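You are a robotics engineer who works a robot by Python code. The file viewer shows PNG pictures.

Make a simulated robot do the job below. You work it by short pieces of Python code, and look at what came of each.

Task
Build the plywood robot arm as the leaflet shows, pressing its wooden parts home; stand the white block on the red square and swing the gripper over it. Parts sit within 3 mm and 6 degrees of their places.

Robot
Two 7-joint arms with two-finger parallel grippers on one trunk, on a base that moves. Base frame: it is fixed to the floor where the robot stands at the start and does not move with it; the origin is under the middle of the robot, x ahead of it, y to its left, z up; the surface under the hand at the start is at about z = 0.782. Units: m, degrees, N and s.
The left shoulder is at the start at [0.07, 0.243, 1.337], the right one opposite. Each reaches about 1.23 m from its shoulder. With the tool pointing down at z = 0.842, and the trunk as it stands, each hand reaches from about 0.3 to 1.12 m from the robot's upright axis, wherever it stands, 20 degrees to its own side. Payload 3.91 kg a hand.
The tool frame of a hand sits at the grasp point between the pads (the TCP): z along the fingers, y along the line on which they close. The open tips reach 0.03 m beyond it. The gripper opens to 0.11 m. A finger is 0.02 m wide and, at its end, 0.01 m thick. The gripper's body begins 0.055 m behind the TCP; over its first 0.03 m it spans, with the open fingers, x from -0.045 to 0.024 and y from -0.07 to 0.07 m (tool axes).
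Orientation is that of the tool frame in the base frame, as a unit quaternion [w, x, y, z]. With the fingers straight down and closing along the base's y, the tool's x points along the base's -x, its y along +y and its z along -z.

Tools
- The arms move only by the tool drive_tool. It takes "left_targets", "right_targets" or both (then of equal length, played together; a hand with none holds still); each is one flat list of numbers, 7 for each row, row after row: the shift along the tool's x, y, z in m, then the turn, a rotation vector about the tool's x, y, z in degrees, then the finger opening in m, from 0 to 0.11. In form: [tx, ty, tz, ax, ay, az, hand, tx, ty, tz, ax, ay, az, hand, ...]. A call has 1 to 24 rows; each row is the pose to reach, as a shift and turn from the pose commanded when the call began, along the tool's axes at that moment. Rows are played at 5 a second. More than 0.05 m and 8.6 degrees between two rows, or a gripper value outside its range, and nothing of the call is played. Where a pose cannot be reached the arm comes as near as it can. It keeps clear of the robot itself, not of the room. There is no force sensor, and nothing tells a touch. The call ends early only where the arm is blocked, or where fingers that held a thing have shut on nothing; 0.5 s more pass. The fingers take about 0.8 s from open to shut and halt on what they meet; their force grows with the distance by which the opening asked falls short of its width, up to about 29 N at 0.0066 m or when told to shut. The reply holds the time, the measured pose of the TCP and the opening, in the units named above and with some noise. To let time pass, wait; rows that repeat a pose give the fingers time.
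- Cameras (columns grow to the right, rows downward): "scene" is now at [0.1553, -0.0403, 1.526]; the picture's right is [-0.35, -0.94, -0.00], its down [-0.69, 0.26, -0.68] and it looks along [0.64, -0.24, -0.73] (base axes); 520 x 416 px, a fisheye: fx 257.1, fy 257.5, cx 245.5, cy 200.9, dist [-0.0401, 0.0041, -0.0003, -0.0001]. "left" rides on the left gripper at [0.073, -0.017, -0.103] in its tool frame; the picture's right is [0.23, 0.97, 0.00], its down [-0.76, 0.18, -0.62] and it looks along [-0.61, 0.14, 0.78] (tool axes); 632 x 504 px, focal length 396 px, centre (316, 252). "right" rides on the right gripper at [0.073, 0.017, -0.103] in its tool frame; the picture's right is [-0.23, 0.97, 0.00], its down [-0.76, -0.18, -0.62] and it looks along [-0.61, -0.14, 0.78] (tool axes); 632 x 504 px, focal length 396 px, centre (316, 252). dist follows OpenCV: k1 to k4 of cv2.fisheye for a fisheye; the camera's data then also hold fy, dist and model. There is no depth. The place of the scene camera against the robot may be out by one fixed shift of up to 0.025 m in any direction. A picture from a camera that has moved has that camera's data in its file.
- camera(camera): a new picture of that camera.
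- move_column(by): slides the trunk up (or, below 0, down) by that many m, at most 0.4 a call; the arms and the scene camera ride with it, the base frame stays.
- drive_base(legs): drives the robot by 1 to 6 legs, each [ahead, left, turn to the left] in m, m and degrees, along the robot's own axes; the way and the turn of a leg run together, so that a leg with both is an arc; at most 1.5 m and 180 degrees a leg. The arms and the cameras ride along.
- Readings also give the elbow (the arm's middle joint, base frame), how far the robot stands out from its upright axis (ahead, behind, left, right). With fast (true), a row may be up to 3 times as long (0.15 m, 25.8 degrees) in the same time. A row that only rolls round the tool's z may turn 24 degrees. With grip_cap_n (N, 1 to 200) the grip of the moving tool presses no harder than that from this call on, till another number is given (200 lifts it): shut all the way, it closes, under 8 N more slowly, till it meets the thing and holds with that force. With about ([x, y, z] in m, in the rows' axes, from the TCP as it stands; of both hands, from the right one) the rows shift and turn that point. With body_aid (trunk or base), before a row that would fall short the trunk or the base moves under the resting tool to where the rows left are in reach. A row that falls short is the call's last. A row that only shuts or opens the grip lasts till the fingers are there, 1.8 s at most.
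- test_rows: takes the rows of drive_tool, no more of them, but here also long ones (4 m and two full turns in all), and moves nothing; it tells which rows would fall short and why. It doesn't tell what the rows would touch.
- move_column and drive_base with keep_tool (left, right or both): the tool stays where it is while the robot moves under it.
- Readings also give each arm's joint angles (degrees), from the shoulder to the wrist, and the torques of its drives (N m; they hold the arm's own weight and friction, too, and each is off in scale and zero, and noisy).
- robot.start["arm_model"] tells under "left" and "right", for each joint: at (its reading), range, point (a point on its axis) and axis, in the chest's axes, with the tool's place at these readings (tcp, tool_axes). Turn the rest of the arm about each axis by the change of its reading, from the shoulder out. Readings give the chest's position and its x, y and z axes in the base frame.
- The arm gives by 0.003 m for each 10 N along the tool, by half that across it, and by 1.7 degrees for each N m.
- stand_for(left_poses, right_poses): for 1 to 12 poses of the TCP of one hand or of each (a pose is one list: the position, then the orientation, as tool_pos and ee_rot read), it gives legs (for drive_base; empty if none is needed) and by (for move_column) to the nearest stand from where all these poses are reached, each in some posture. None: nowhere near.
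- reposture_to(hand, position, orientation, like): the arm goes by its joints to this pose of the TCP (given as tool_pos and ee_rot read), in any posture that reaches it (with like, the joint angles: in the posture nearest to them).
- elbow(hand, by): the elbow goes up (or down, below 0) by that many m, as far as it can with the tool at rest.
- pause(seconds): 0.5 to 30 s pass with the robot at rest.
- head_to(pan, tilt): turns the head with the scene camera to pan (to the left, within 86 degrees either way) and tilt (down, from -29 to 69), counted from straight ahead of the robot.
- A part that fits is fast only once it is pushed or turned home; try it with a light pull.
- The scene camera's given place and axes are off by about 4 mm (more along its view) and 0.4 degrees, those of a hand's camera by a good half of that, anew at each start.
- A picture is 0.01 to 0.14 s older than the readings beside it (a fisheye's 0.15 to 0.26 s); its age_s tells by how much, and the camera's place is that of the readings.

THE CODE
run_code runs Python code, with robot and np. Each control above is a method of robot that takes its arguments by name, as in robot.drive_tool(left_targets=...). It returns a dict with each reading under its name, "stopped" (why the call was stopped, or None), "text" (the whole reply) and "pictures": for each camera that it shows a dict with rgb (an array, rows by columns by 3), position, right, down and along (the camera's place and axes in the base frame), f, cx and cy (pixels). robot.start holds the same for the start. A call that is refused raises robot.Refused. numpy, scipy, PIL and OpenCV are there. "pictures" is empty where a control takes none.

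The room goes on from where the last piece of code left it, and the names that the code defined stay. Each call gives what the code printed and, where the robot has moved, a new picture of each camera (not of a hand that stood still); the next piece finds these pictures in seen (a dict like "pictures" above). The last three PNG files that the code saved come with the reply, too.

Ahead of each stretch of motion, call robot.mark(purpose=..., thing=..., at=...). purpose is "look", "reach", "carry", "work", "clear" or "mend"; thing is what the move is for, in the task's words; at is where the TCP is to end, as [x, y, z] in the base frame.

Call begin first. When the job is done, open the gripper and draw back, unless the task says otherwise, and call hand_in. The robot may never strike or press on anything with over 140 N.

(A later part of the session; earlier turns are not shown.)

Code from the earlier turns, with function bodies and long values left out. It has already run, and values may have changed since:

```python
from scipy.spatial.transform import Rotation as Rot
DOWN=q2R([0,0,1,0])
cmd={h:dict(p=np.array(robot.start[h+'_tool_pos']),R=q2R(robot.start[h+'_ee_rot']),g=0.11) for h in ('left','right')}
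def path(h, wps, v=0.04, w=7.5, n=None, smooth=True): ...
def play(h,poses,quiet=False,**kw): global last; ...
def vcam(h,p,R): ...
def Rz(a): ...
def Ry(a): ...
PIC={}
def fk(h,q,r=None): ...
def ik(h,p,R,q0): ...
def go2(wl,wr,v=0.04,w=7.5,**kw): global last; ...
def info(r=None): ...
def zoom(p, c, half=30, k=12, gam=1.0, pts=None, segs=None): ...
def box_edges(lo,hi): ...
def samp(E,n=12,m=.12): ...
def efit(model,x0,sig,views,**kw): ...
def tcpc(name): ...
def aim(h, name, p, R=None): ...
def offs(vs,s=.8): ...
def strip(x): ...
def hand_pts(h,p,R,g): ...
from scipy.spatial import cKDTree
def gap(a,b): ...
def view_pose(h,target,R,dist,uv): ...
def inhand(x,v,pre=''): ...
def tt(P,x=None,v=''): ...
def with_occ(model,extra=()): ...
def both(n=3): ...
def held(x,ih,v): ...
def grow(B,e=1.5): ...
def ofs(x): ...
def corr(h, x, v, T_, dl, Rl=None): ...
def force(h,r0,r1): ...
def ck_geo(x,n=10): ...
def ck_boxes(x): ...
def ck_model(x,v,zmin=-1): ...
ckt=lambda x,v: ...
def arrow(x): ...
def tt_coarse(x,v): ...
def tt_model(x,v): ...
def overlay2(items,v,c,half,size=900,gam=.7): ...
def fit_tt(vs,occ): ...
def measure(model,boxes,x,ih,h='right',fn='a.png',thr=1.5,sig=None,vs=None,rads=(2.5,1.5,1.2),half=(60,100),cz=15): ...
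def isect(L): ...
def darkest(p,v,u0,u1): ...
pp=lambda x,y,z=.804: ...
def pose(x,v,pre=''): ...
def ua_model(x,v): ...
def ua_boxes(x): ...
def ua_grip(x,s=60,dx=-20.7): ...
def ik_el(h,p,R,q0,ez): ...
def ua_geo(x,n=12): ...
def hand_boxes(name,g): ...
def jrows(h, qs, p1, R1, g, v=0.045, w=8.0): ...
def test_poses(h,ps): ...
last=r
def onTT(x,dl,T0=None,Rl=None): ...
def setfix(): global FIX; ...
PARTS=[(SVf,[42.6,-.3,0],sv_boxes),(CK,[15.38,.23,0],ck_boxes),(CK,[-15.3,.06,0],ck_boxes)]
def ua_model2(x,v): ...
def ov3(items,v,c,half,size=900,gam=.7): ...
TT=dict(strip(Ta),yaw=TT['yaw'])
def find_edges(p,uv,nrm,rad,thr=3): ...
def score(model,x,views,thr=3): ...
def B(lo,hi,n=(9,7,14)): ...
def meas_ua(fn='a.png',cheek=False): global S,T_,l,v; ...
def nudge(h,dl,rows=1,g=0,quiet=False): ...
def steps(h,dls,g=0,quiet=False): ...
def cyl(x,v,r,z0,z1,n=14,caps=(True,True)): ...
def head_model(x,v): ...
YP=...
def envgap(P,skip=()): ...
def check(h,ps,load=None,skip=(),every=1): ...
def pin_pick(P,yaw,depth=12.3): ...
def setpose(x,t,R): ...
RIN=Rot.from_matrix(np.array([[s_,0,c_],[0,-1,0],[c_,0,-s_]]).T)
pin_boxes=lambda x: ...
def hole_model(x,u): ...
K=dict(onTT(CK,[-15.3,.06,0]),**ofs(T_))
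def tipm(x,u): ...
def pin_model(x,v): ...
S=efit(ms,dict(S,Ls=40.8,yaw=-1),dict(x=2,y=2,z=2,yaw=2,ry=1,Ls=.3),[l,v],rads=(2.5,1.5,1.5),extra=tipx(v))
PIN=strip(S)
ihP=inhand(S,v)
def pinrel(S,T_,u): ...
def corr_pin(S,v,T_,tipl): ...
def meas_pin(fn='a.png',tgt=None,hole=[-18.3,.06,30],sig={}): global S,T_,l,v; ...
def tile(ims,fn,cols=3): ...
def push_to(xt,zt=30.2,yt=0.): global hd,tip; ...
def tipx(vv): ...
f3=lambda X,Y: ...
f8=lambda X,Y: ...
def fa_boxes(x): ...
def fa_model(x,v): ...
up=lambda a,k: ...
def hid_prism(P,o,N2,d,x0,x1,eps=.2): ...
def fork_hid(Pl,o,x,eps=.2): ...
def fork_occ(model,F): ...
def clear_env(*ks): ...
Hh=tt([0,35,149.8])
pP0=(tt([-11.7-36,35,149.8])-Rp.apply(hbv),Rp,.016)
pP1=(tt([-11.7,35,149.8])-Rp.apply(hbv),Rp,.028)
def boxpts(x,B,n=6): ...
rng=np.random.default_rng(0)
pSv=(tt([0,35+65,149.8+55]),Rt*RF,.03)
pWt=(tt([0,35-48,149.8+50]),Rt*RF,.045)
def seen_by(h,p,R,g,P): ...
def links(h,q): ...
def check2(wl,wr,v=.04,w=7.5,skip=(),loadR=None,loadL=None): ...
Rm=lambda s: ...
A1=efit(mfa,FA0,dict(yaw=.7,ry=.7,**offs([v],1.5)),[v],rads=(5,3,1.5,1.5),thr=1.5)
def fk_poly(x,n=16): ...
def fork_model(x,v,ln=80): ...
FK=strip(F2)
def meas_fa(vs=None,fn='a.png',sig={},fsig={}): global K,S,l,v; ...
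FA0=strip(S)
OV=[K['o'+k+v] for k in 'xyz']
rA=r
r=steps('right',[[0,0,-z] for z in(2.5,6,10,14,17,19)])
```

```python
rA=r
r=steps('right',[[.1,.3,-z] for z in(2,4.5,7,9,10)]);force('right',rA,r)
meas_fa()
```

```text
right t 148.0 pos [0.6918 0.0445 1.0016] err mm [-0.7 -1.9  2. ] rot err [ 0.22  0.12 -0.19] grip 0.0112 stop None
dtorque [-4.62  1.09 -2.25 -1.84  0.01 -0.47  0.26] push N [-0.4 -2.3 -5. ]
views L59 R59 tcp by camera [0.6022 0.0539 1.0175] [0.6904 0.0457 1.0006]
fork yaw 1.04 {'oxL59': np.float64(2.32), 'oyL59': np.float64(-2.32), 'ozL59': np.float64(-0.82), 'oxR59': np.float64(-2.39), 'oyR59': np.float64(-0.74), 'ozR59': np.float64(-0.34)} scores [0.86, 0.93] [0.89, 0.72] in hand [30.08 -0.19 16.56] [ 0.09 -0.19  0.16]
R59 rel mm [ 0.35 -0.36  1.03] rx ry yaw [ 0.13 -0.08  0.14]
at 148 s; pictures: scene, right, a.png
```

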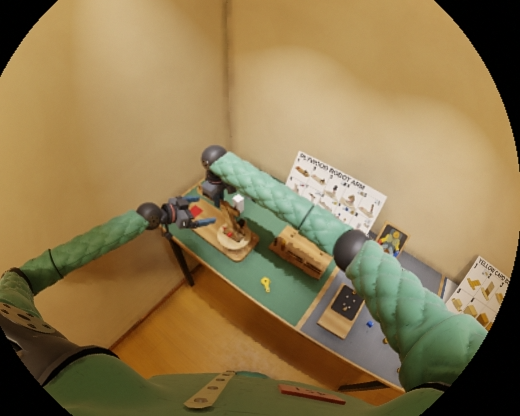

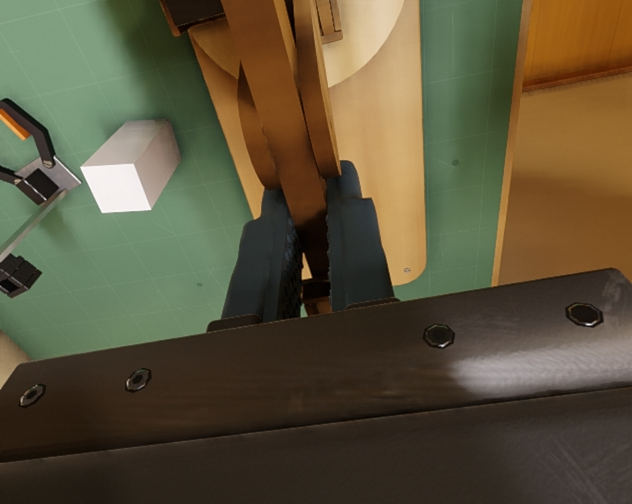

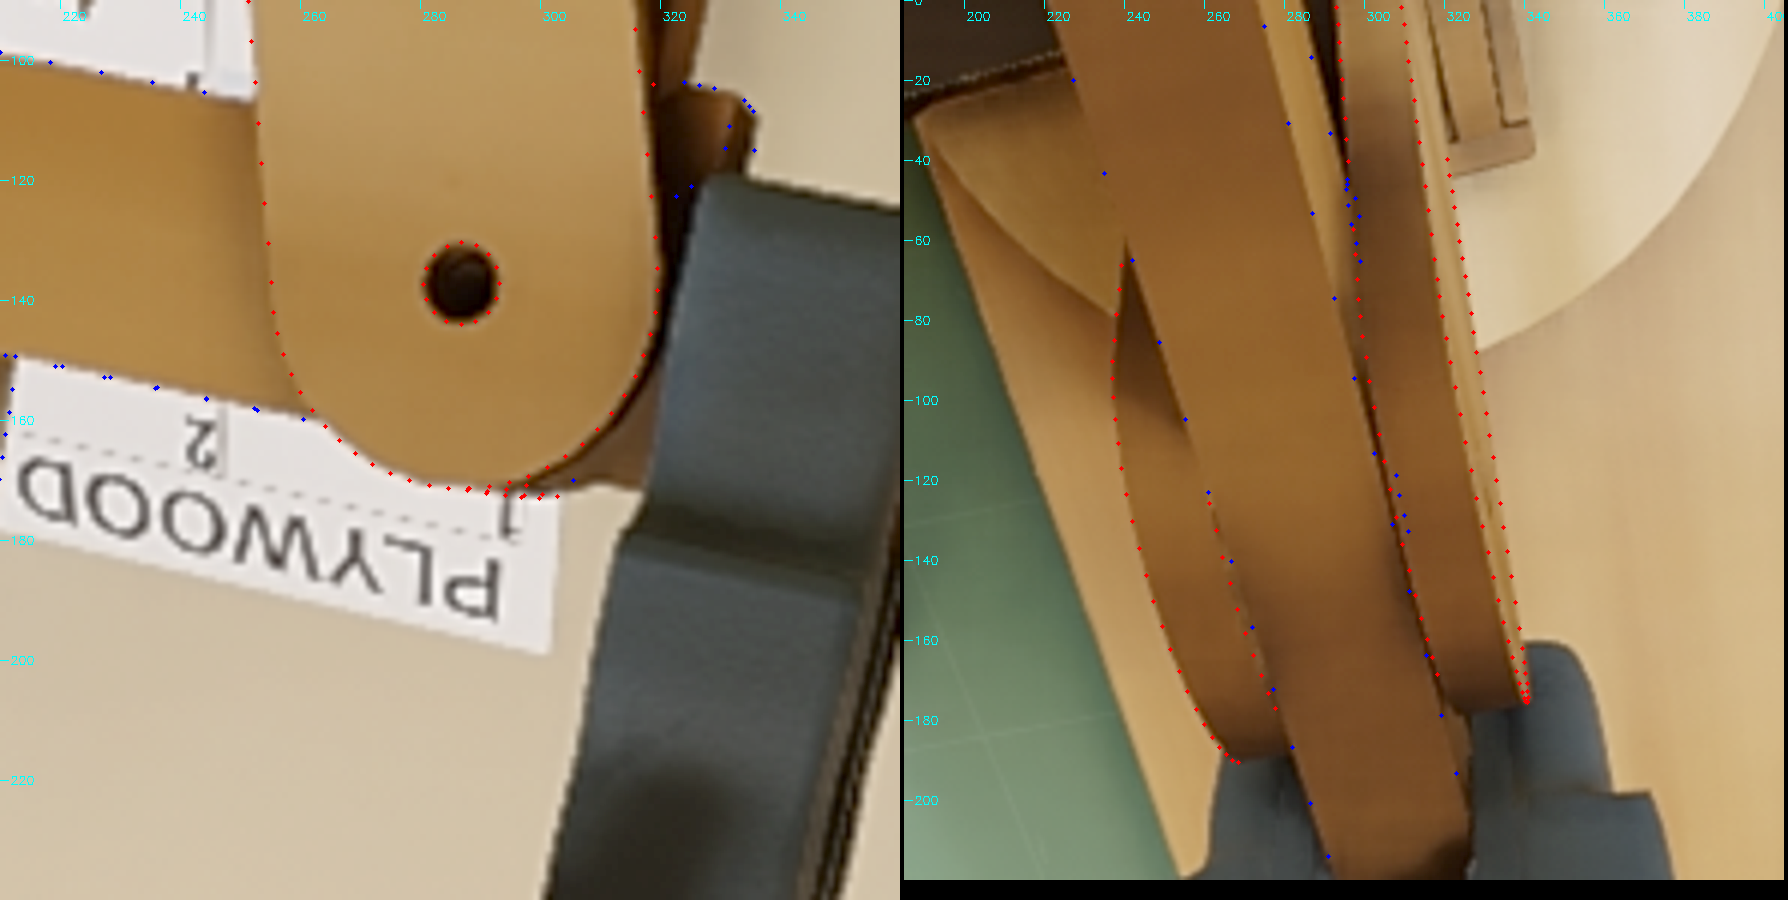

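```python
pHome=cmd['right']['p'].copy()
robot.mark(purpose='work',thing='forearm',at=[float(a) for a in pHome])
r=steps('right',[[0,0,-z] for z in(1.5,3,4)]);force('right',rA,r)
meas_fa()
```

```text
right t 148.7 pos [0.6924 0.0471 1.0019] err mm [-0.1  0.7  6.3] rot err [ 0.06 -0.04 -0.19] grip 0.0112 stop None
dtorque [-6.56  3.1  -3.74 -3.74 -0.35  0.26  0.25] push N [  1.6   1.4 -10.8]
views L60 R60 tcp by camera [0.6019 0.0536 1.0178] [0.6915 0.0455 0.9983]
fork yaw 0.94 {'oxL60': np.float64(2.42), 'oyL60': np.float64(-2.17), 'ozL60': np.float64(-0.83), 'oxR60': np.float64(-1.06), 'oyR60': np.float64(-1.18), 'ozR60': np.float64(-1.65)} scores [0.84, 0.98] [0.9, 0.86] in hand [29.95 -0.23 16.57] [ 0.03 -0.17  0.21]
R60 rel mm [0.09 0.04 0.06] rx ry yaw [-0.   -0.06  0.24]
at 149 s; pictures: scene, a.png
```

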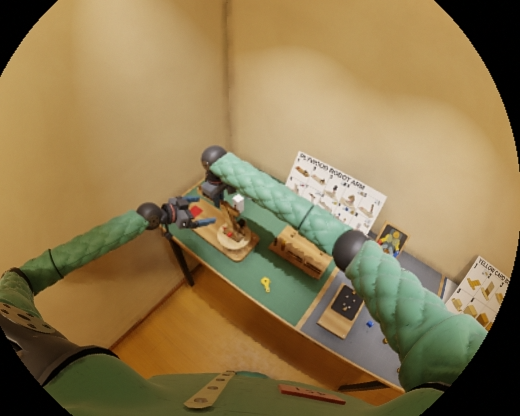

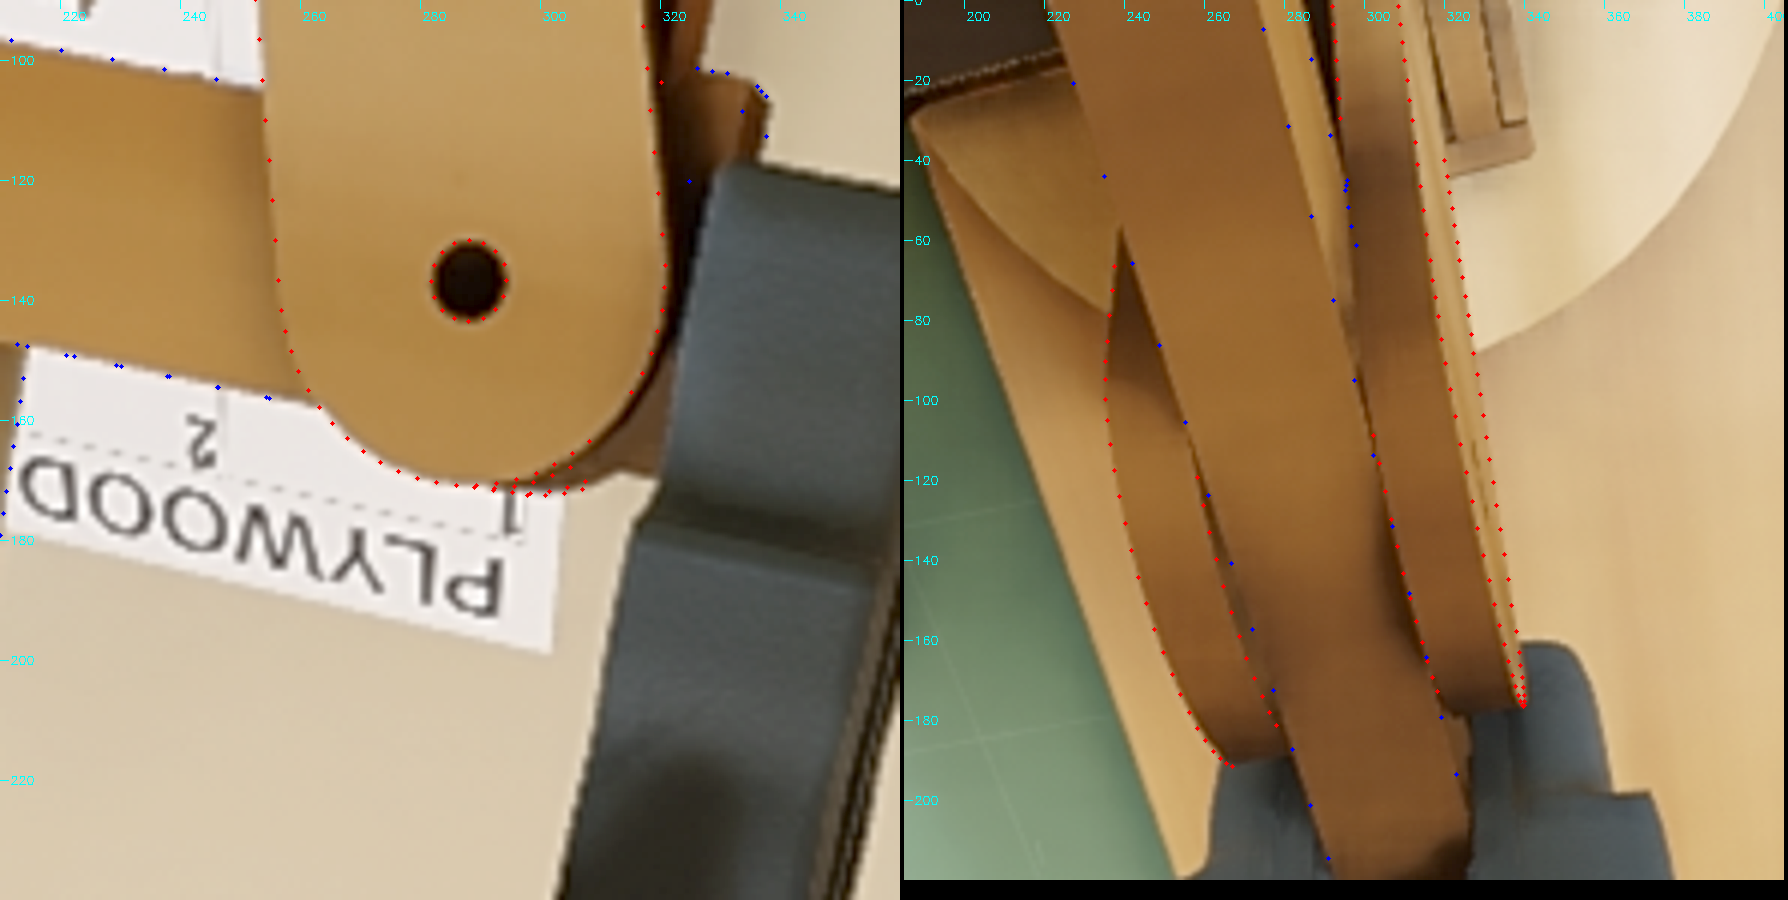

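```python
r=steps('right',[[0,0,z] for z in(2.5,5,6.3)]);force('right',rA,r)
meas_fa()
```

```text
right t 149.5 pos [0.6924 0.0468 1.0021] err mm [-0.1  0.4  0.2] rot err [ 0.38  0.12 -0.19] grip 0.0112 stop None
dtorque [ 5.06 -0.6   2.08  1.01 -0.22  0.   -0.02] push N [ 1.3 -0.   5.2]
views L61 R61 tcp by camera [0.6024 0.0543 1.0173] [0.6905 0.0464 0.9998]
fork yaw 0.94 {'oxL61': np.float64(2.29), 'oyL61': np.float64(-2.33), 'ozL61': np.float64(-0.77), 'oxR61': np.float64(-2.04), 'oyR61': np.float64(-0.26), 'ozR61': np.float64(-0.26)} scores [0.87, 0.98] [0.88, 0.84] in hand [29.97 -0.23 16.57] [ 0.08 -0.25  0.21]
R61 rel mm [ 0.1  -0.    0.09] rx ry yaw [ 0.19 -0.15  0.21]
at 150 s; pictures: scene, a.png
```

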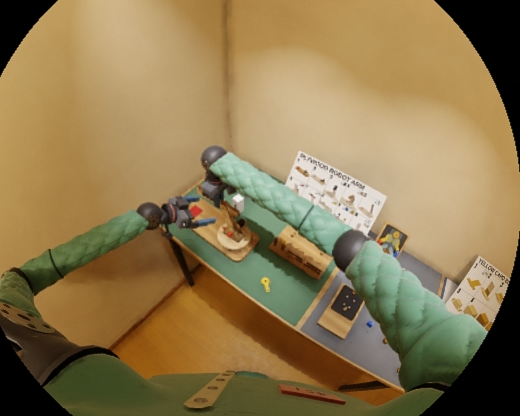

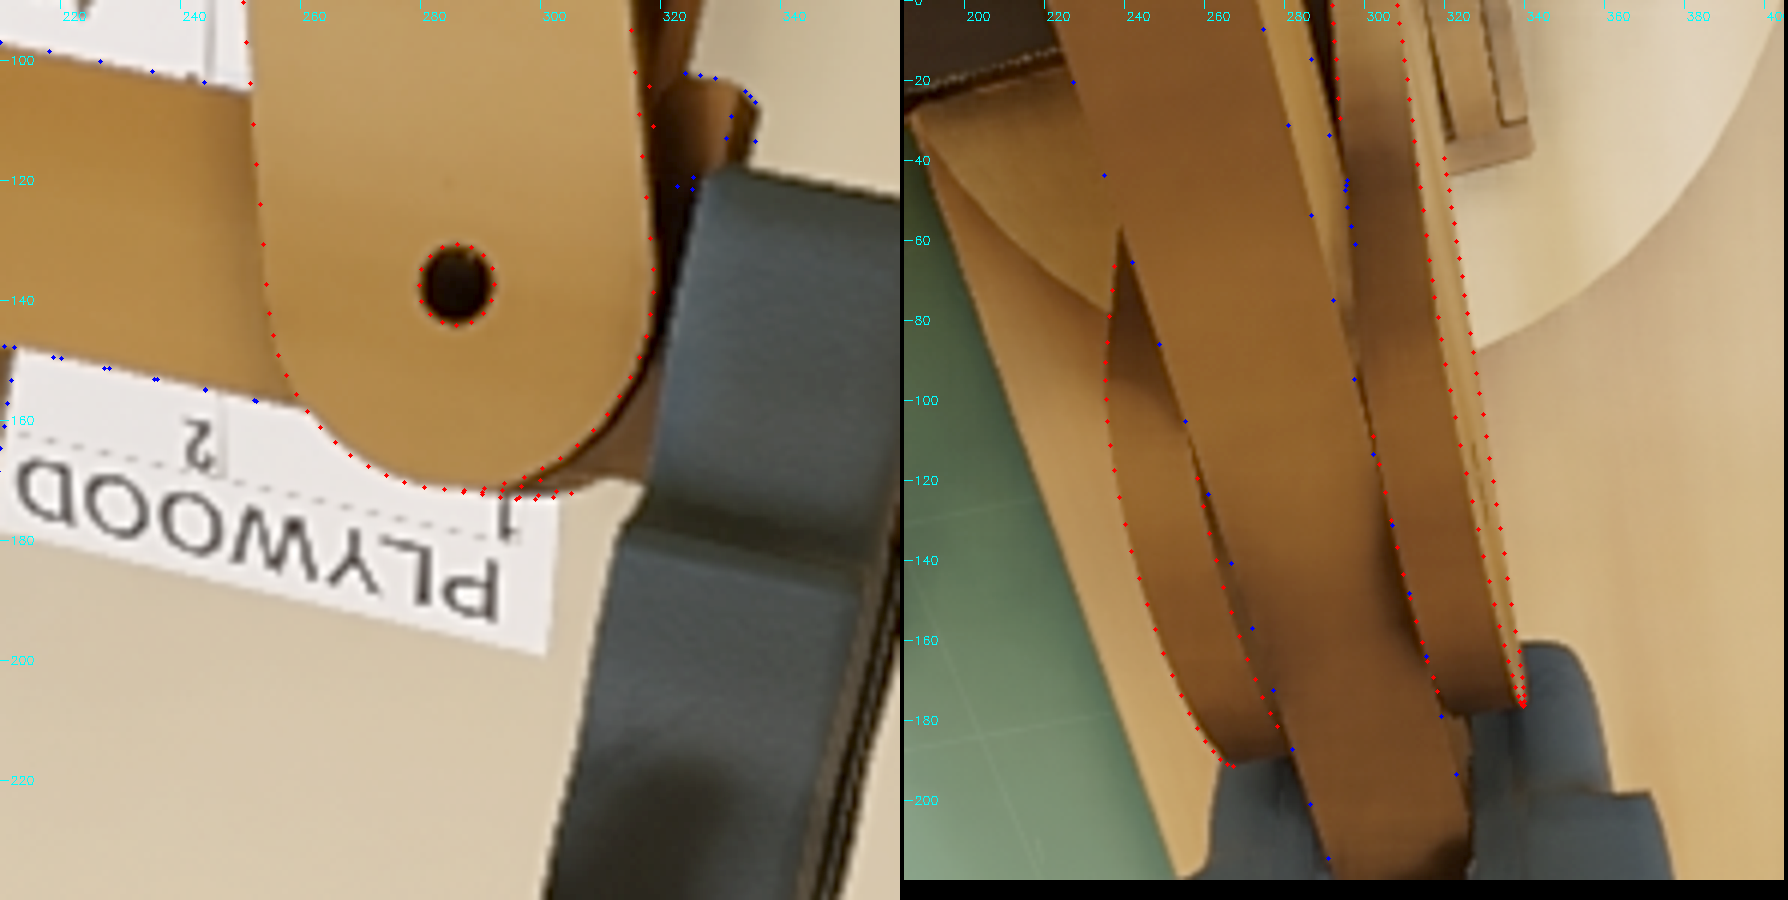

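```python
FAx=dict(FA0);PARTS.append((FAx,[0,35.6,149.85],fa_boxes));TT['yaw']=.7;setfix()
FAf=onTT(FAx,[0,35.6,149.85]);FP=boxpts(FAf,fa_boxes(FAf),25)
Y1=efit(with_occ(head_model),dict(strip(YP),h=15.4,r=7.85,**ofs(A1)),dict(x=1.5,y=1.5),['R52'],rads=(5,3,1.5))
TR=cKDTree(np.concatenate([hand_pts('right',*b) for b in(pP0,pP1,(pP0[0]-[.015,0,0],pP0[1],.028),pSv,pWt)]+[FP]))
need=np.array([tt([a,35+b,149.8+c]) for a,b,c in[(0,0,0),(-40,0,0),(-12,-18,-15),(0,20,-15),(0,0,20),(0,-48,55),(0,-48,13),(0,65,20),(0,65,45)]])
res=[]
for i in range(9000):
    az,pit,ro=rng.uniform(-60,-20),rng.uniform(55,90),rng.uniform(-25,25);dist=rng.uniform(.24,.28);uv=(rng.uniform(150,350),rng.uniform(40,160));g=rng.choice([.02,.04,.06,.08,.11])
    R=Rz(az)*Ry(-pit)*DOWN*Rz(ro);p=view_pose('left',Hh,R,dist,uv);w_=p-R.apply([0,0,.19])
    if w_[1]>.275 or not seen_by('left',p,R,g,need).all(): continue
    res.append((TR.query(hand_pts('left',p,R,g))[0].min(),az,pit,ro,dist,uv,g,p,R))
res.sort(key=lambda a:-(min(a[0],.028)-.3*a[4]))
for a in res[:10]:
    q,e=ik('left',a[7],a[8],last['left_joint angles']);print(round(a[0],3),np.round(a[1:5],3),np.round(a[5]),a[6],a[7].round(3),'cam',(vcam('left',a[7],a[8])['position']-Hh).round(3),q.round(),fk('left',q)[2][3].round(2))
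tile([ov3([(head_model,Y1)],'R52',(505,255),40,800)],'a.png')
```

```text
x=779.14(0.10) y=-205.73(0.16)
{'R52': (55, 0.29)}
0.028 [-43.909  84.53   -7.009   0.26 ] [252.  94.] 0.02 [0.613 0.142 0.985] cam [-0.175  0.183 -0.059] [ 15.  44. -27.  82. 135. -58. -90.] [0.01 0.12 1.11]
0.027 [-42.309  77.577  -4.041   0.258] [247.  69.] 0.02 [0.616 0.142 1.017] cam [-0.176  0.188 -0.015] [ 20.  52. -36.  88. 135. -50. -88.] [-0.    0.17  1.16]
0.029 [-36.56   89.475   1.265   0.261] [211.  55.] 0.04 [0.613 0.153 0.994] cam [-0.172  0.187 -0.062] [  8.  33.  -8.  84. 123. -61. -92.] [0.02 0.04 1.04]
0.028 [-40.2    83.073  20.374   0.263] [220.  73.] 0.02 [0.619 0.149 1.02 ] cam [-0.152  0.213 -0.025] [  14.   45.  -23.   87.  131.  -54. -111.] [0.   0.12 1.11]
0.022 [-47.817  86.089 -12.539   0.243] [267.  82.] 0.02 [0.627 0.131 0.991] cam [-0.161  0.174 -0.053] [ 16.  39. -22.  80. 130. -65. -82.] [0.04 0.1  1.08]
0.023 [-47.425  80.72   -7.725   0.247] [266.  73.] 0.02 [0.625 0.135 1.009] cam [-0.163  0.184 -0.027] [ 20.  47. -32.  84. 134. -58. -86.] [0.02 0.15 1.13]
0.027 [-31.58   82.891  -4.259   0.263] [169.  56.] 0.06 [0.617 0.162 0.997] cam [-0.181  0.186 -0.044] [ 11.  45. -23.  87. 132. -45. -88.] [-0.01  0.11  1.1 ]
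0.024 [-34.677  86.344  14.501   0.255] [170.  42.] 0.02 [0.627 0.155 1.024] cam [-0.152  0.203 -0.027] [  15.   48.  -28.   87.  141.  -46. -112.] [-0.    0.14  1.13]
0.025 [-39.315  76.445 -11.23    0.257] [243.  67.] 0.02 [0.612 0.14  1.014] cam [-0.189  0.174 -0.011] [ 15.  49. -29.  90. 128. -49. -75.] [-0.01  0.15  1.14]
0.03 [-37.797  71.774  -4.829   0.268] [209.  78.] 0.04 [0.617 0.154 1.019] cam [-0.185  0.194  0.   ] [ 15.  47. -24.  91. 117. -51. -73.] [-0.01  0.14  1.12]
at 150 s; pictures: a.png
```

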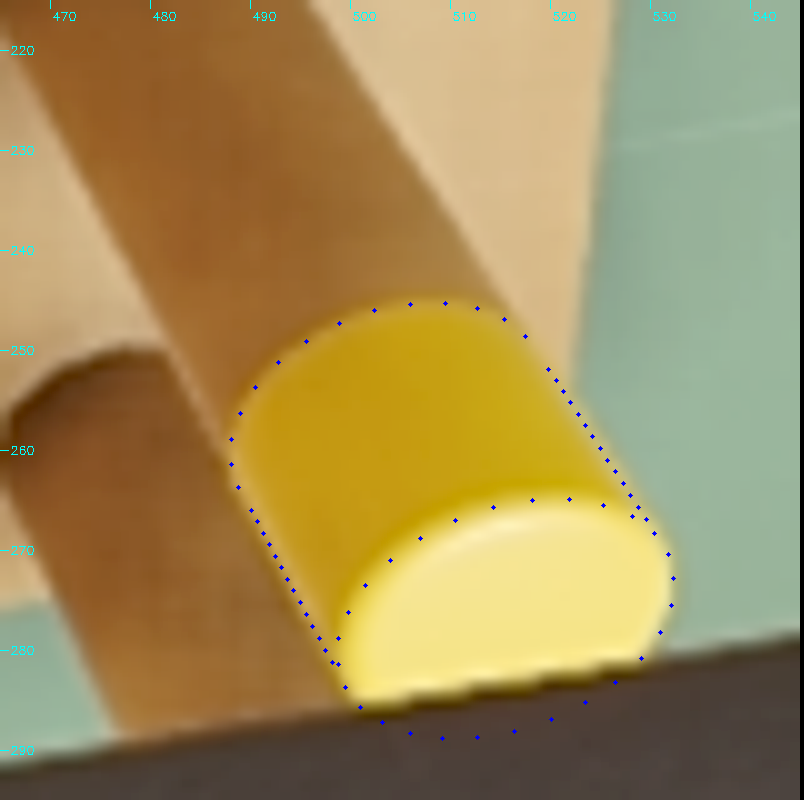

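```python
c=cmd['right'];p0=pHome+[0,0,.0004]
robot.mark(purpose='clear',thing='forearm',at=[float(a) for a in p0+[.012,-.002,.06]])
r=play('right',[(p0,c['R'],0),(p0,c['R'],.028),(p0+[0,0,.01],c['R'],.028),(p0+[0,0,.035],c['R'],.028),(p0+[.012,-.002,.06],c['R'],.028)])
l,v=both(4)
def fit_arm(vs,extra=(),fsig={},sig=None,pr=True):
    global K,S
    Ka=dict(FK,**{'o'+k+u:(OV if u[0]=='R' else OL)[i] for u in vs for i,k in enumerate('xyz')})
    def m(x,u):
        X=dict(FA0,**{k:x[k] for k in('x','y','z','yaw','rx','ry')},**ofs(x))
        a=with_occ(fork_model,[(*pose(X,u),grow(fa_boxes(X),.5))]+list(extra))(x,u);b=fork_occ(with_occ(fa_model,extra),x)(X,u);return tuple(np.concatenate([i,j]) for i,j in zip(a,b))
    K=efit(m,Ka,sig or dict(yaw=1,rx=.4,**fsig,**offs(vs,1.5)),vs,rads=(6,3,1.5,1.2),thr=1.5,pr=pr);print('arm score',score(m,K,vs,1.5));return m
OL=[2.3,-2.3,-.8];OV=[-2,-1,-1]
m=fit_arm((l,v));tile([ov3([(m,K)],l,(360,160),210,900),ov3([(m,K)],v,(330,160),160,1000)],'a.png')
```

```text
right t 151.2 pos [0.7032 0.042  1.0596] err mm [-1.3 -2.4 -0.4] rot err [ 0.3   0.2  -0.19] grip 0.0282 stop None
views L62 R62 tcp by camera [0.6024 0.0537 1.0175] [0.7017 0.0422 1.0586]
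yaw=1.14(0.06) rx=0.11(0.03) oxL62=2.76(0.15) oyL62=-2.26(0.05) ozL62=-0.80(0.04) oxR62=-1.77(0.03) oyR62=-1.27(0.26) ozR62=-0.48(0.39)
{'L62': (354, 0.17), 'R62': (234, 0.21)}
arm score [0.91, 0.82]
at 151 s; pictures: scene, right, a.png
```

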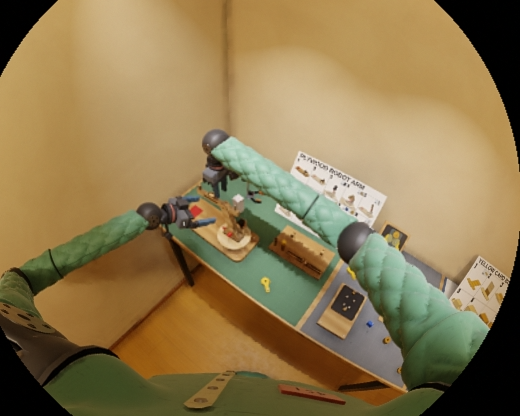

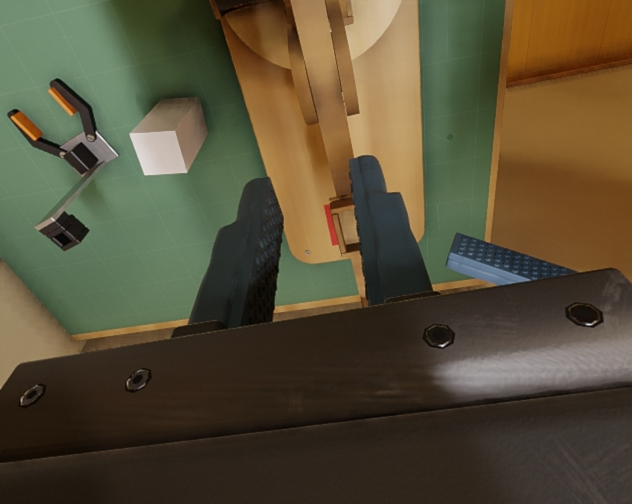

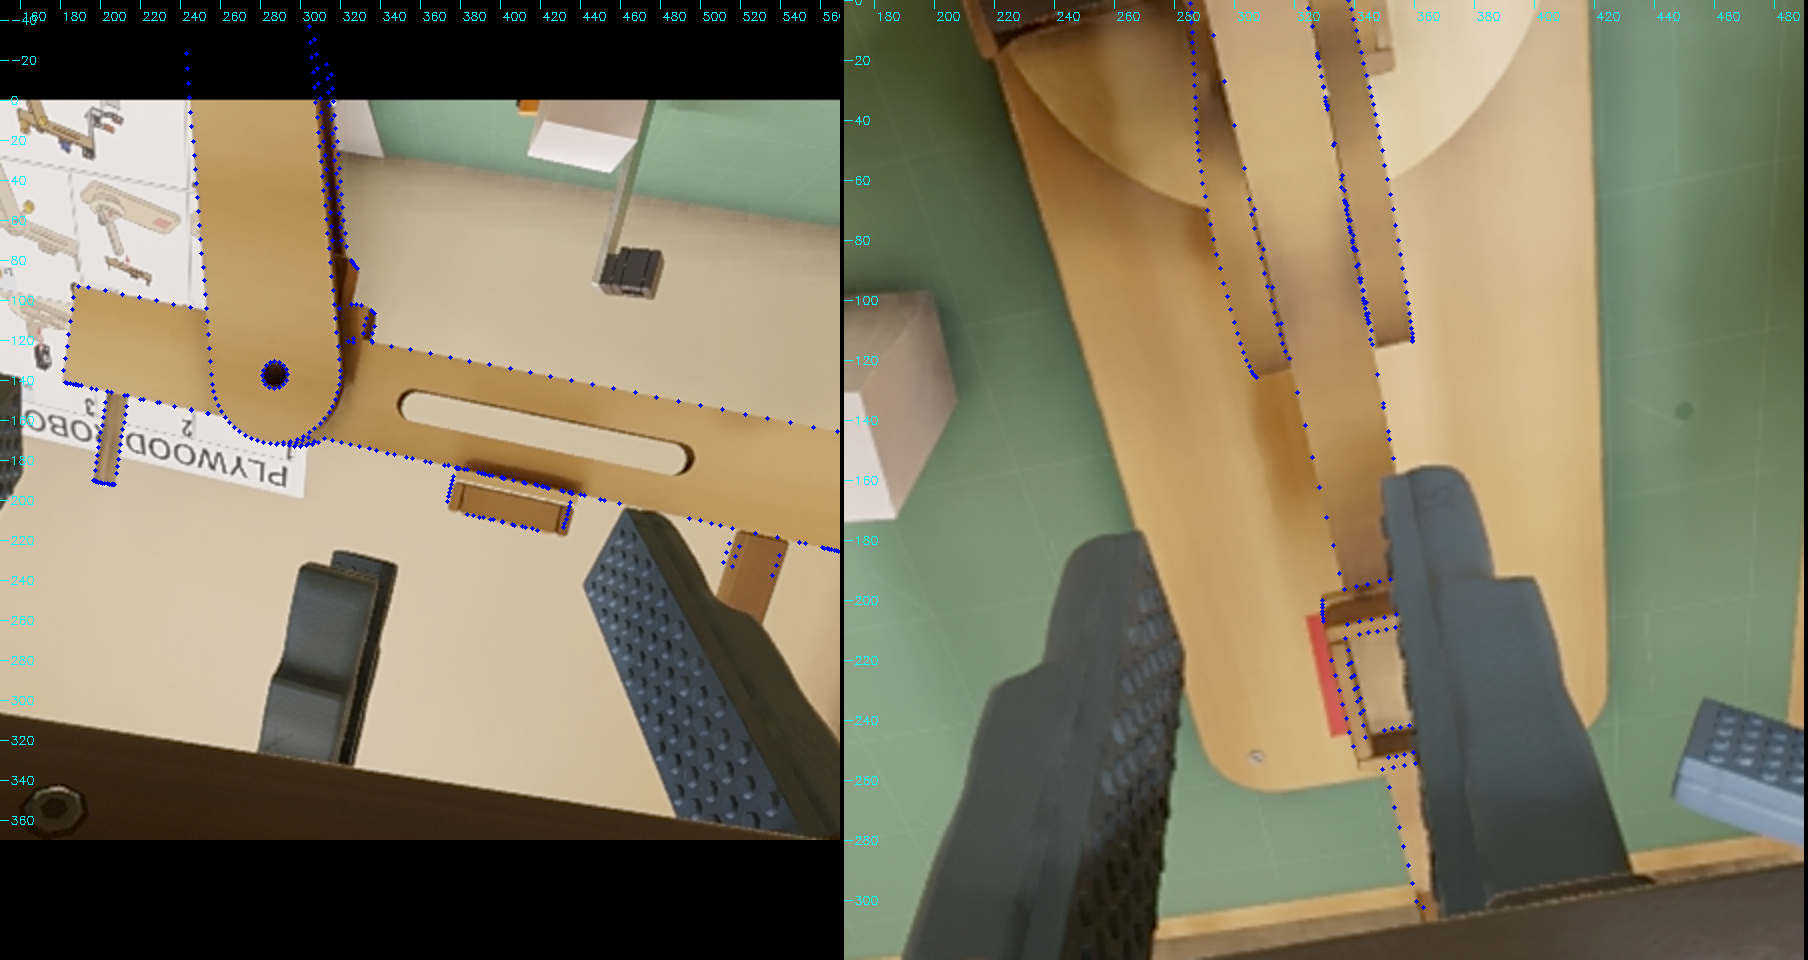

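```python
RP2=Rz(-40)*Ry(-72)*DOWN*Rz(-3);pP2=view_pose('left',Hh,RP2,.266,(225,78));gL=.03
print(pP2,TR.query(hand_pts('left',pP2,RP2,gL))[0].min(),seen_by('left',pP2,RP2,gL,need))
YP1=strip(Y1);pkY,RkY=pin_pick(YP1,90,11);pkY=pkY+[.0017,.002,.0005]
wl=[(pP2,RP2,gL)]
c=cmd['right'];wr=[((.755,-.03,1.055),None,None),((.783,-.17,.975),RkY,None),(pkY+[0,0,.05],RkY,.028),(pkY+[0,0,.022],RkY,.028)]
PL,PR=check2(wl,wr);test_poses('left',PL);test_poses('right',PR)
```

```text
[0.6174 0.1496 1.0227] 0.0283053105935233 [ True  True  True  True  True  True  True  True  True]
0 L (35, 'part4') R (32, 'part4') hands 71 links 155 elb [-0.05  0.18  1.19] [ 0.68 -0.47  1.18] 0.0 
1 L (34, 'part4') R (22, 'part4') hands 96 links 189 elb [-0.05  0.17  1.18] [ 0.69 -0.5   1.18] 0.0 
2 L (34, 'part4') R (35, 'part4') hands 114 links 220 elb [-0.05  0.17  1.17] [ 0.7  -0.53  1.17] 0.0 
3 L (31, 'part4') R (40, 'part4') hands 122 links 229 elb [-0.04  0.16  1.16] [ 0.7  -0.58  1.15] 0.0 
4 L (29, 'part4') R (60, 'part4') hands 150 links 247 elb [-0.04  0.16  1.16] [ 0.7  -0.62  1.14] 0.0 
5 L (27, 'part4') R (79, 'part4') hands 190 links 277 elb [-0.03  0.15  1.15] [ 0.69 -0.67  1.12] 0.0 
6 L (27, 'part4') R (96, 'ypin') hands 235 links 313 elb [-0.03  0.15  1.14] [ 0.68 -0.71  1.12] 0.0 
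7 L (27, 'part4') R (62, 'ypin') hands 268 links 332 elb [-0.02  0.15  1.14] [ 0.67 -0.73  1.11] 0.0 
8 L (28, 'part4') R (29, 'ypin') hands 301 links 352 elb [-0.01  0.15  1.14] [ 0.66 -0.75  1.1 ] 0.0 
9 L (28, 'part4') R (10, 'ypin') hands 311 links 355 elb [-0.    0.15  1.13] [ 0.66 -0.75  1.09] 0.0 
[ 16.  48. -26.  90. 119. -52. -77.] [ 35.  27. -58.  93.  46. -76. -12.]
every row is in reach
every row is in reach
at 151 s; pictures: scene
```

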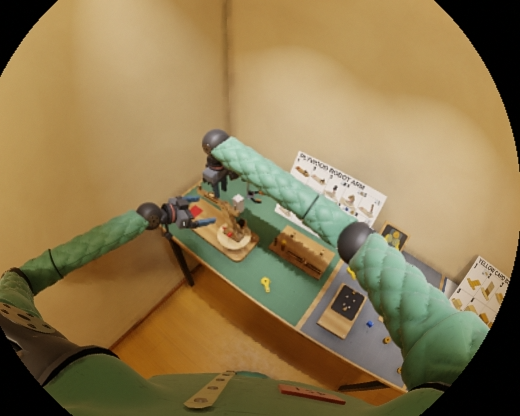

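```python
wl=[((.6,.105,1.02),Rz(-30)*Ry(-68)*DOWN,.06),(pP2,RP2,gL)]
wr=[((.765,-.02,1.06),None,None),((.783,-.17,.975),RkY,None),(pkY+[0,0,.05],RkY,.028),(pkY+[0,0,.022],RkY,.028)]
robot.mark(purpose='reach',thing='yellow pin',at=[float(a) for a in pkY])
r=go2(wl,wr,v=.035);info();l,v=both(4)
Y2=efit(with_occ(head_model),YP1,dict(x=2,y=2,z=1),[v],rads=(6,3,1.5,1.5));print('in hand',inhand(Y2,v)[0],'red was',ihP[0])
tile([PIC[l]['rgb'],ov3([(head_model,Y2)],v,(305,165),50,500)],'a.png')
```

```text
left t 154.2 pos [0.6189 0.146  1.0265] err mm [ 1.5 -3.6  3.8] rot err [-0.05 -0.2   0.29] grip 0.0294 stop None
right t 154.2 pos [ 0.779  -0.2139  0.8888] err mm [-1.8 -1.3 -0.4] rot err [0.19 0.22 0.19] grip 0.0282 stop None
left [17.0, 51.3, -29.4, 91.9, 123.9, -48.8, -78.9] elbow [-0.0119, 0.1506, 1.1587]
right [34.7, 27.7, -58.5, 94.2, 45.7, -76.2, -10.3] elbow [0.6655, -0.7583, 1.0929]
views L63 R63 tcp by camera [0.6192 0.1476 1.0255] [ 0.7785 -0.2154  0.8876]
x=778.93(0.10) y=-205.97(0.48) z=832.98(0.57)
{'R63': (66, 0.2)}
in hand [ 5.0659 -0.4373 55.1734] red was [-1.4006 -0.0918 34.0888]
at 154 s; pictures: scene, right, left, a.png
```

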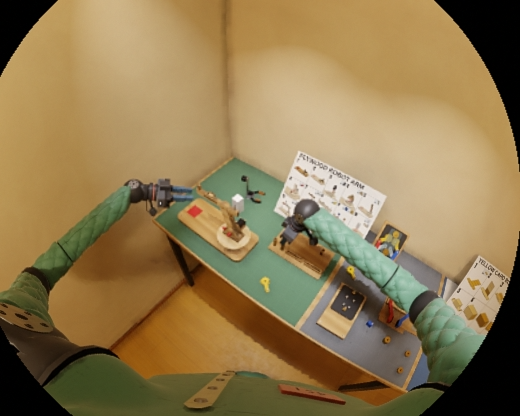

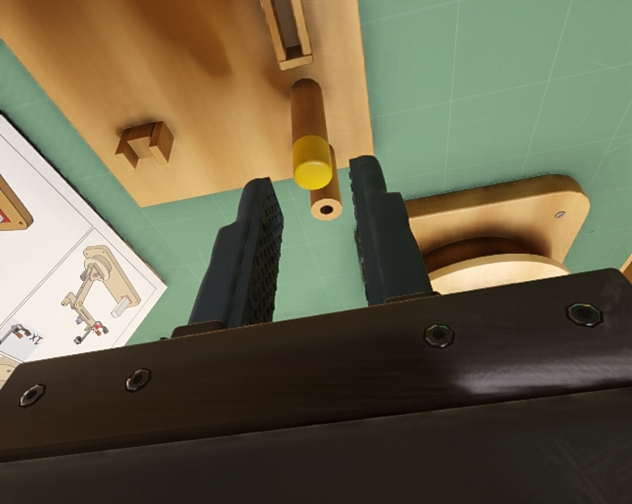

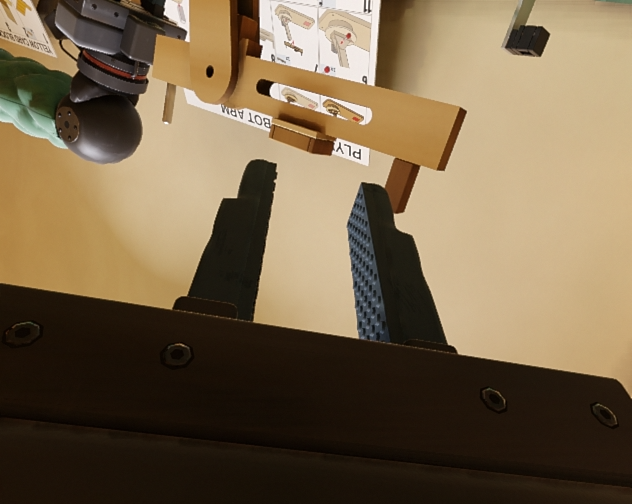

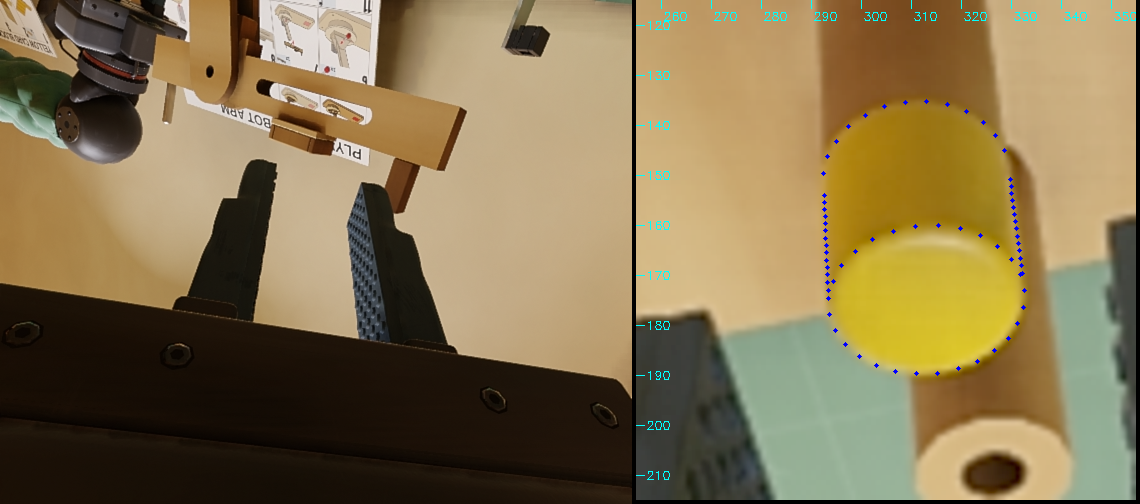

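```python
a,Ra=tcpc(v);pk,_=aim('right',v,pose(Y2,v)[0]/1000-Ra.apply([-.0013,-.0001,.034]));print(pk,pkY)
c=cmd['right'];r=play('right',path('right',[(pk,None,.026)],n=3)+[(pk,c['R'],0)])
if .012<r['right_grip_width']<.017:
    robot.mark(purpose='carry',thing='yellow pin',at=[float(a) for a in pP1[0]])
    r=play('right',[(pk+[0,0,z],c['R'],0) for z in(.005,.016,.03,.044,.052)])
    l,v=both(4)
    PY=held(dict(PIN,Ls=30),ihP,v);mp=with_occ(pin_model)
    PY=efit(mp,PY,dict(x=1,y=1,z=1,Ls=4),[v],rads=(8,4,1.5,1.5));print(inhand(PY,v)[0])
    tile([ov3([(mp,PY)],v,(305,160),75,900),zoom(PIC[v],(305,160),75,6)],'a.png')
```

```text
[ 0.7812 -0.2133  0.8671] [ 0.7808 -0.2126  0.8672]
right t 155.6 pos [ 0.7788 -0.2134  0.8667] err mm [-2.4 -0.1 -0.4] rot err [-0.14  0.13 -0.39] grip 0.0142 stop None
right t 157.2 pos [ 0.7794 -0.2133  0.9192] err mm [-1.8 -0.   0.1] rot err [-0.14  0.13 -0.39] grip 0.0142 stop None
views L64 R64 tcp by camera [0.6193 0.1479 1.0252] [ 0.7786 -0.2142  0.9193]
x=778.25(0.11) y=-204.51(0.51) z=885.41(0.52) Ls=24.89(0.29)
{'R64': (99, 0.19)}
[-0.6341  0.32   35.1952]
at 157 s; pictures: scene, right, a.png
```

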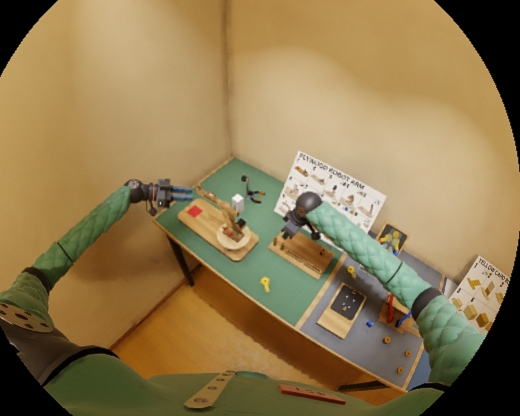

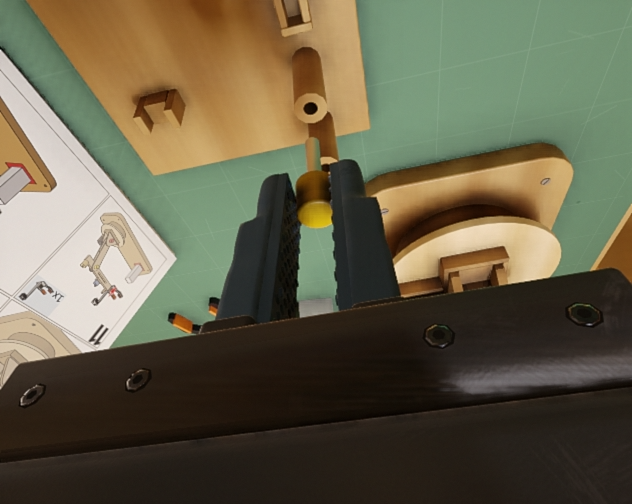

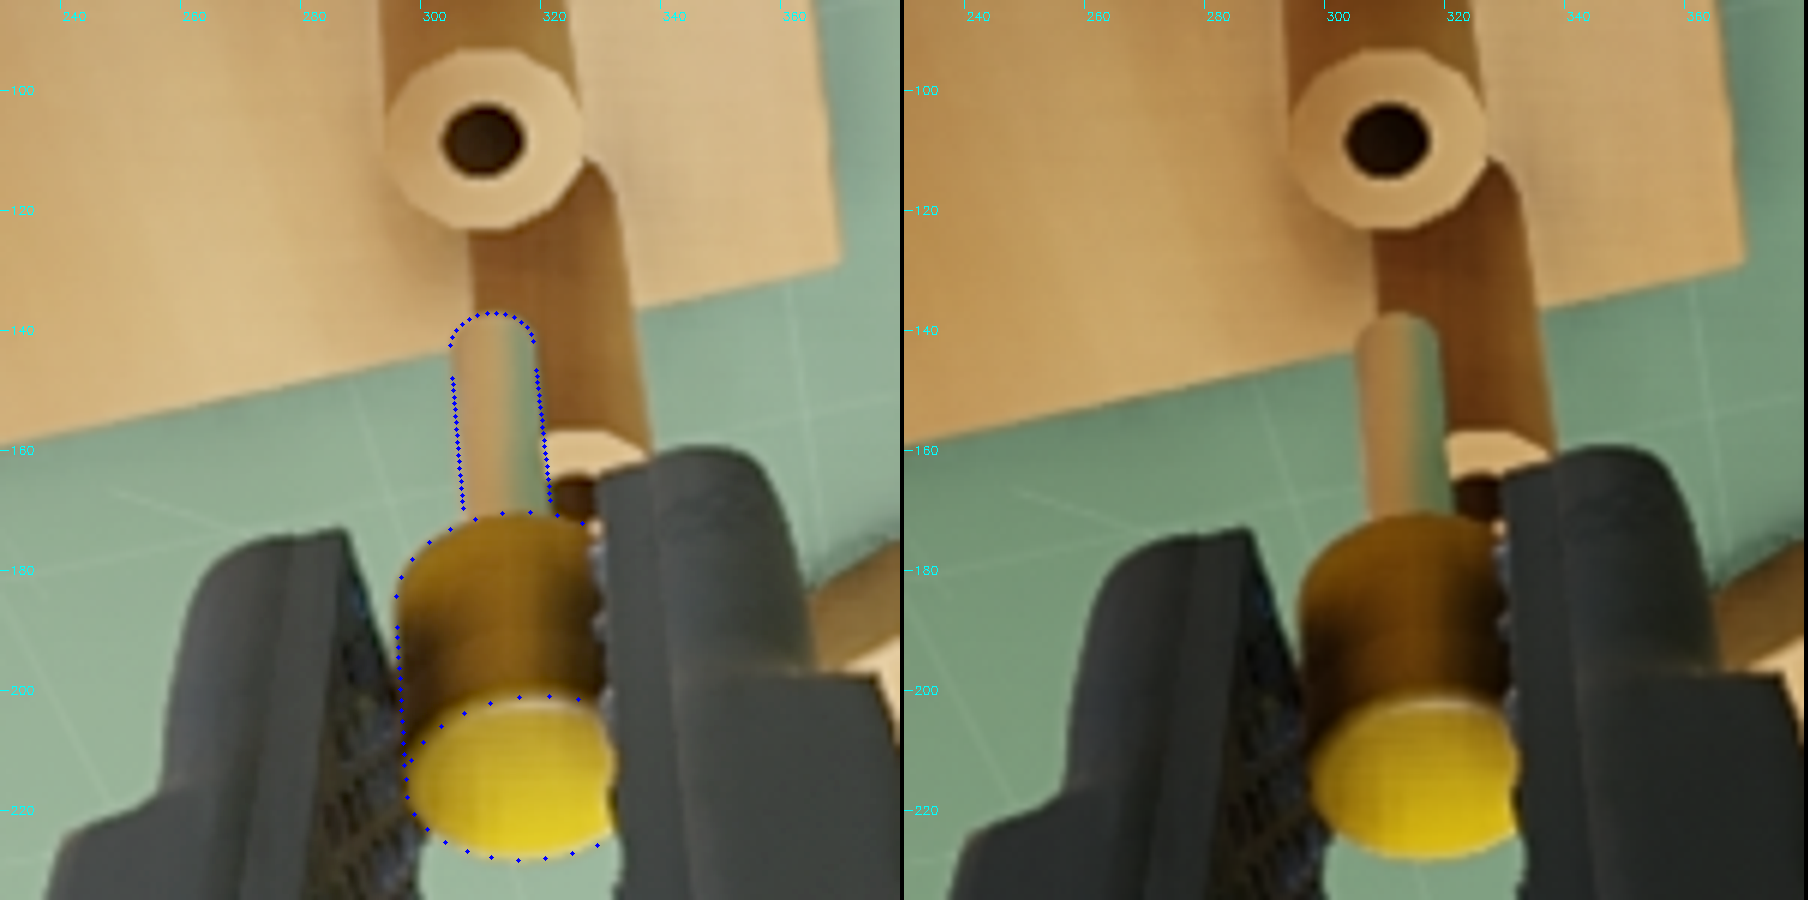

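```python
ihY=inhand(PY,v);PY=strip(PY)
tK,RK=pose(FK,'');Rp=Rz(1.0)*RIN
ppre=(tK+RK.apply([-11.65-8-25,0,0])-Rp.apply(ihY[0]))/1000
loadY=(ihY[1].apply(np.concatenate([samp(box_edges(*b),5,0)[0] for b in pin_boxes(PY)]))+ihY[0])/1000
c=cmd['right'];Rm=lambda s:c['R']*Rot.from_rotvec(s*(c['R'].inv()*Rp).as_rotvec())
wr=[((.70,-.16,.96),Rm(.4),0),((.615,-.06,.99),Rm(.85),0),(ppre+[-.012,-.008,0],Rp,0),(ppre,Rp,0)]
print(ppre);PL,PR=check2([(None,None,None)],wr,loadR=loadY,skip=('ypin',));test_poses('right',PR)
```

```text
[0.6147 0.0156 0.9931]
0 L (28, 'part4') R (108, 'table') hands 301 links 347 elb [-0.    0.16  1.15] [ 0.67 -0.74  1.11] 0.0  load(81, 'table') o353
1 L (28, 'part4') R (114, 'table') hands 291 links 322 elb [-0.    0.16  1.15] [ 0.68 -0.73  1.11] 0.0  load(87, 'table') o341
2 L (28, 'part4') R (113, 'part4') hands 282 links 298 elb [-0.    0.16  1.15] [ 0.69 -0.71  1.12] 0.0  load(93, 'table') o331
3 L (28, 'part4') R (98, 'part4') hands 265 links 276 elb [-0.    0.16  1.15] [ 0.69 -0.69  1.13] 0.0  load(100, 'table') o320
4 L (28, 'part4') R (81, 'part4') hands 244 links 255 elb [-0.    0.16  1.15] [ 0.7  -0.67  1.13] 0.0  load(107, 'table') o308
5 L (28, 'part4') R (62, 'part4') hands 221 links 237 elb [-0.    0.16  1.15] [ 0.71 -0.66  1.14] 0.0  load(110, 'disc') o296
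6 L (28, 'part4') R (43, 'part4') hands 199 links 223 elb [-0.    0.16  1.15] [ 0.71 -0.64  1.15] 0.0  load(108, 'part4') o284
7 L (28, 'part4') R (26, 'part4') hands 173 links 201 elb [-0.    0.16  1.15] [ 0.71 -0.61  1.16] 0.0  load(95, 'part4') o269
8 L (28, 'part4') R (21, 'part4') hands 150 links 180 elb [-0.    0.16  1.15] [ 0.71 -0.58  1.17] 0.0  load(82, 'part4') o253
9 L (28, 'part4') R (29, 'part4') hands 132 links 162 elb [-0.    0.16  1.15] [ 0.71 -0.56  1.18] 0.0  load(69, 'part4') o238
10 L (28, 'part4') R (40, 'part4') hands 119 links 148 elb [-0.    0.16  1.15] [ 0.71 -0.53  1.19] 0.0  load(58, 'part4') o222
11 L (28, 'part4') R (46, 'part4') hands 111 links 139 elb [-0.    0.16  1.15] [ 0.71 -0.51  1.2 ] 0.0  load(50, 'part4') o207
12 L (28, 'part4') R (39, 'part4') hands 102 links 135 elb [-0.    0.16  1.15] [ 0.71 -0.48  1.21] 0.0  load(41, 'part4') o192
13 L (28, 'part4') R (37, 'part4') hands 99 links 135 elb [-0.    0.16  1.15] [ 0.71 -0.44  1.25] 0.0  load(31, 'part4') o177
14 L (28, 'part4') R (42, 'part4') hands 91 links 133 elb [-0.    0.16  1.15] [ 0.7  -0.41  1.28] 0.0  load(20, 'part4') o158
15 L (28, 'part4') R (44, 'part3') hands 70 links 123 elb [-0.    0.16  1.15] [ 0.68 -0.38  1.29] 0.0  load(22, 'part4') o129
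16 L (28, 'part4') R (46, 'part3') hands 46 links 114 elb [-0.    0.16  1.15] [ 0.67 -0.35  1.3 ] 0.0  load(19, 'part3') o101
17 L (28, 'part4') R (35, 'part3') hands 35 links 99 elb [-0.    0.16  1.15] [ 0.66 -0.35  1.3 ] 0.0  load(8, 'part3') o90
[ 18.  50. -30.  90. 123. -50. -79.] [  71.  -11. -122.   80.   18. -112.  -48.]
every row is in reach
at 157 s; pictures: scene
```

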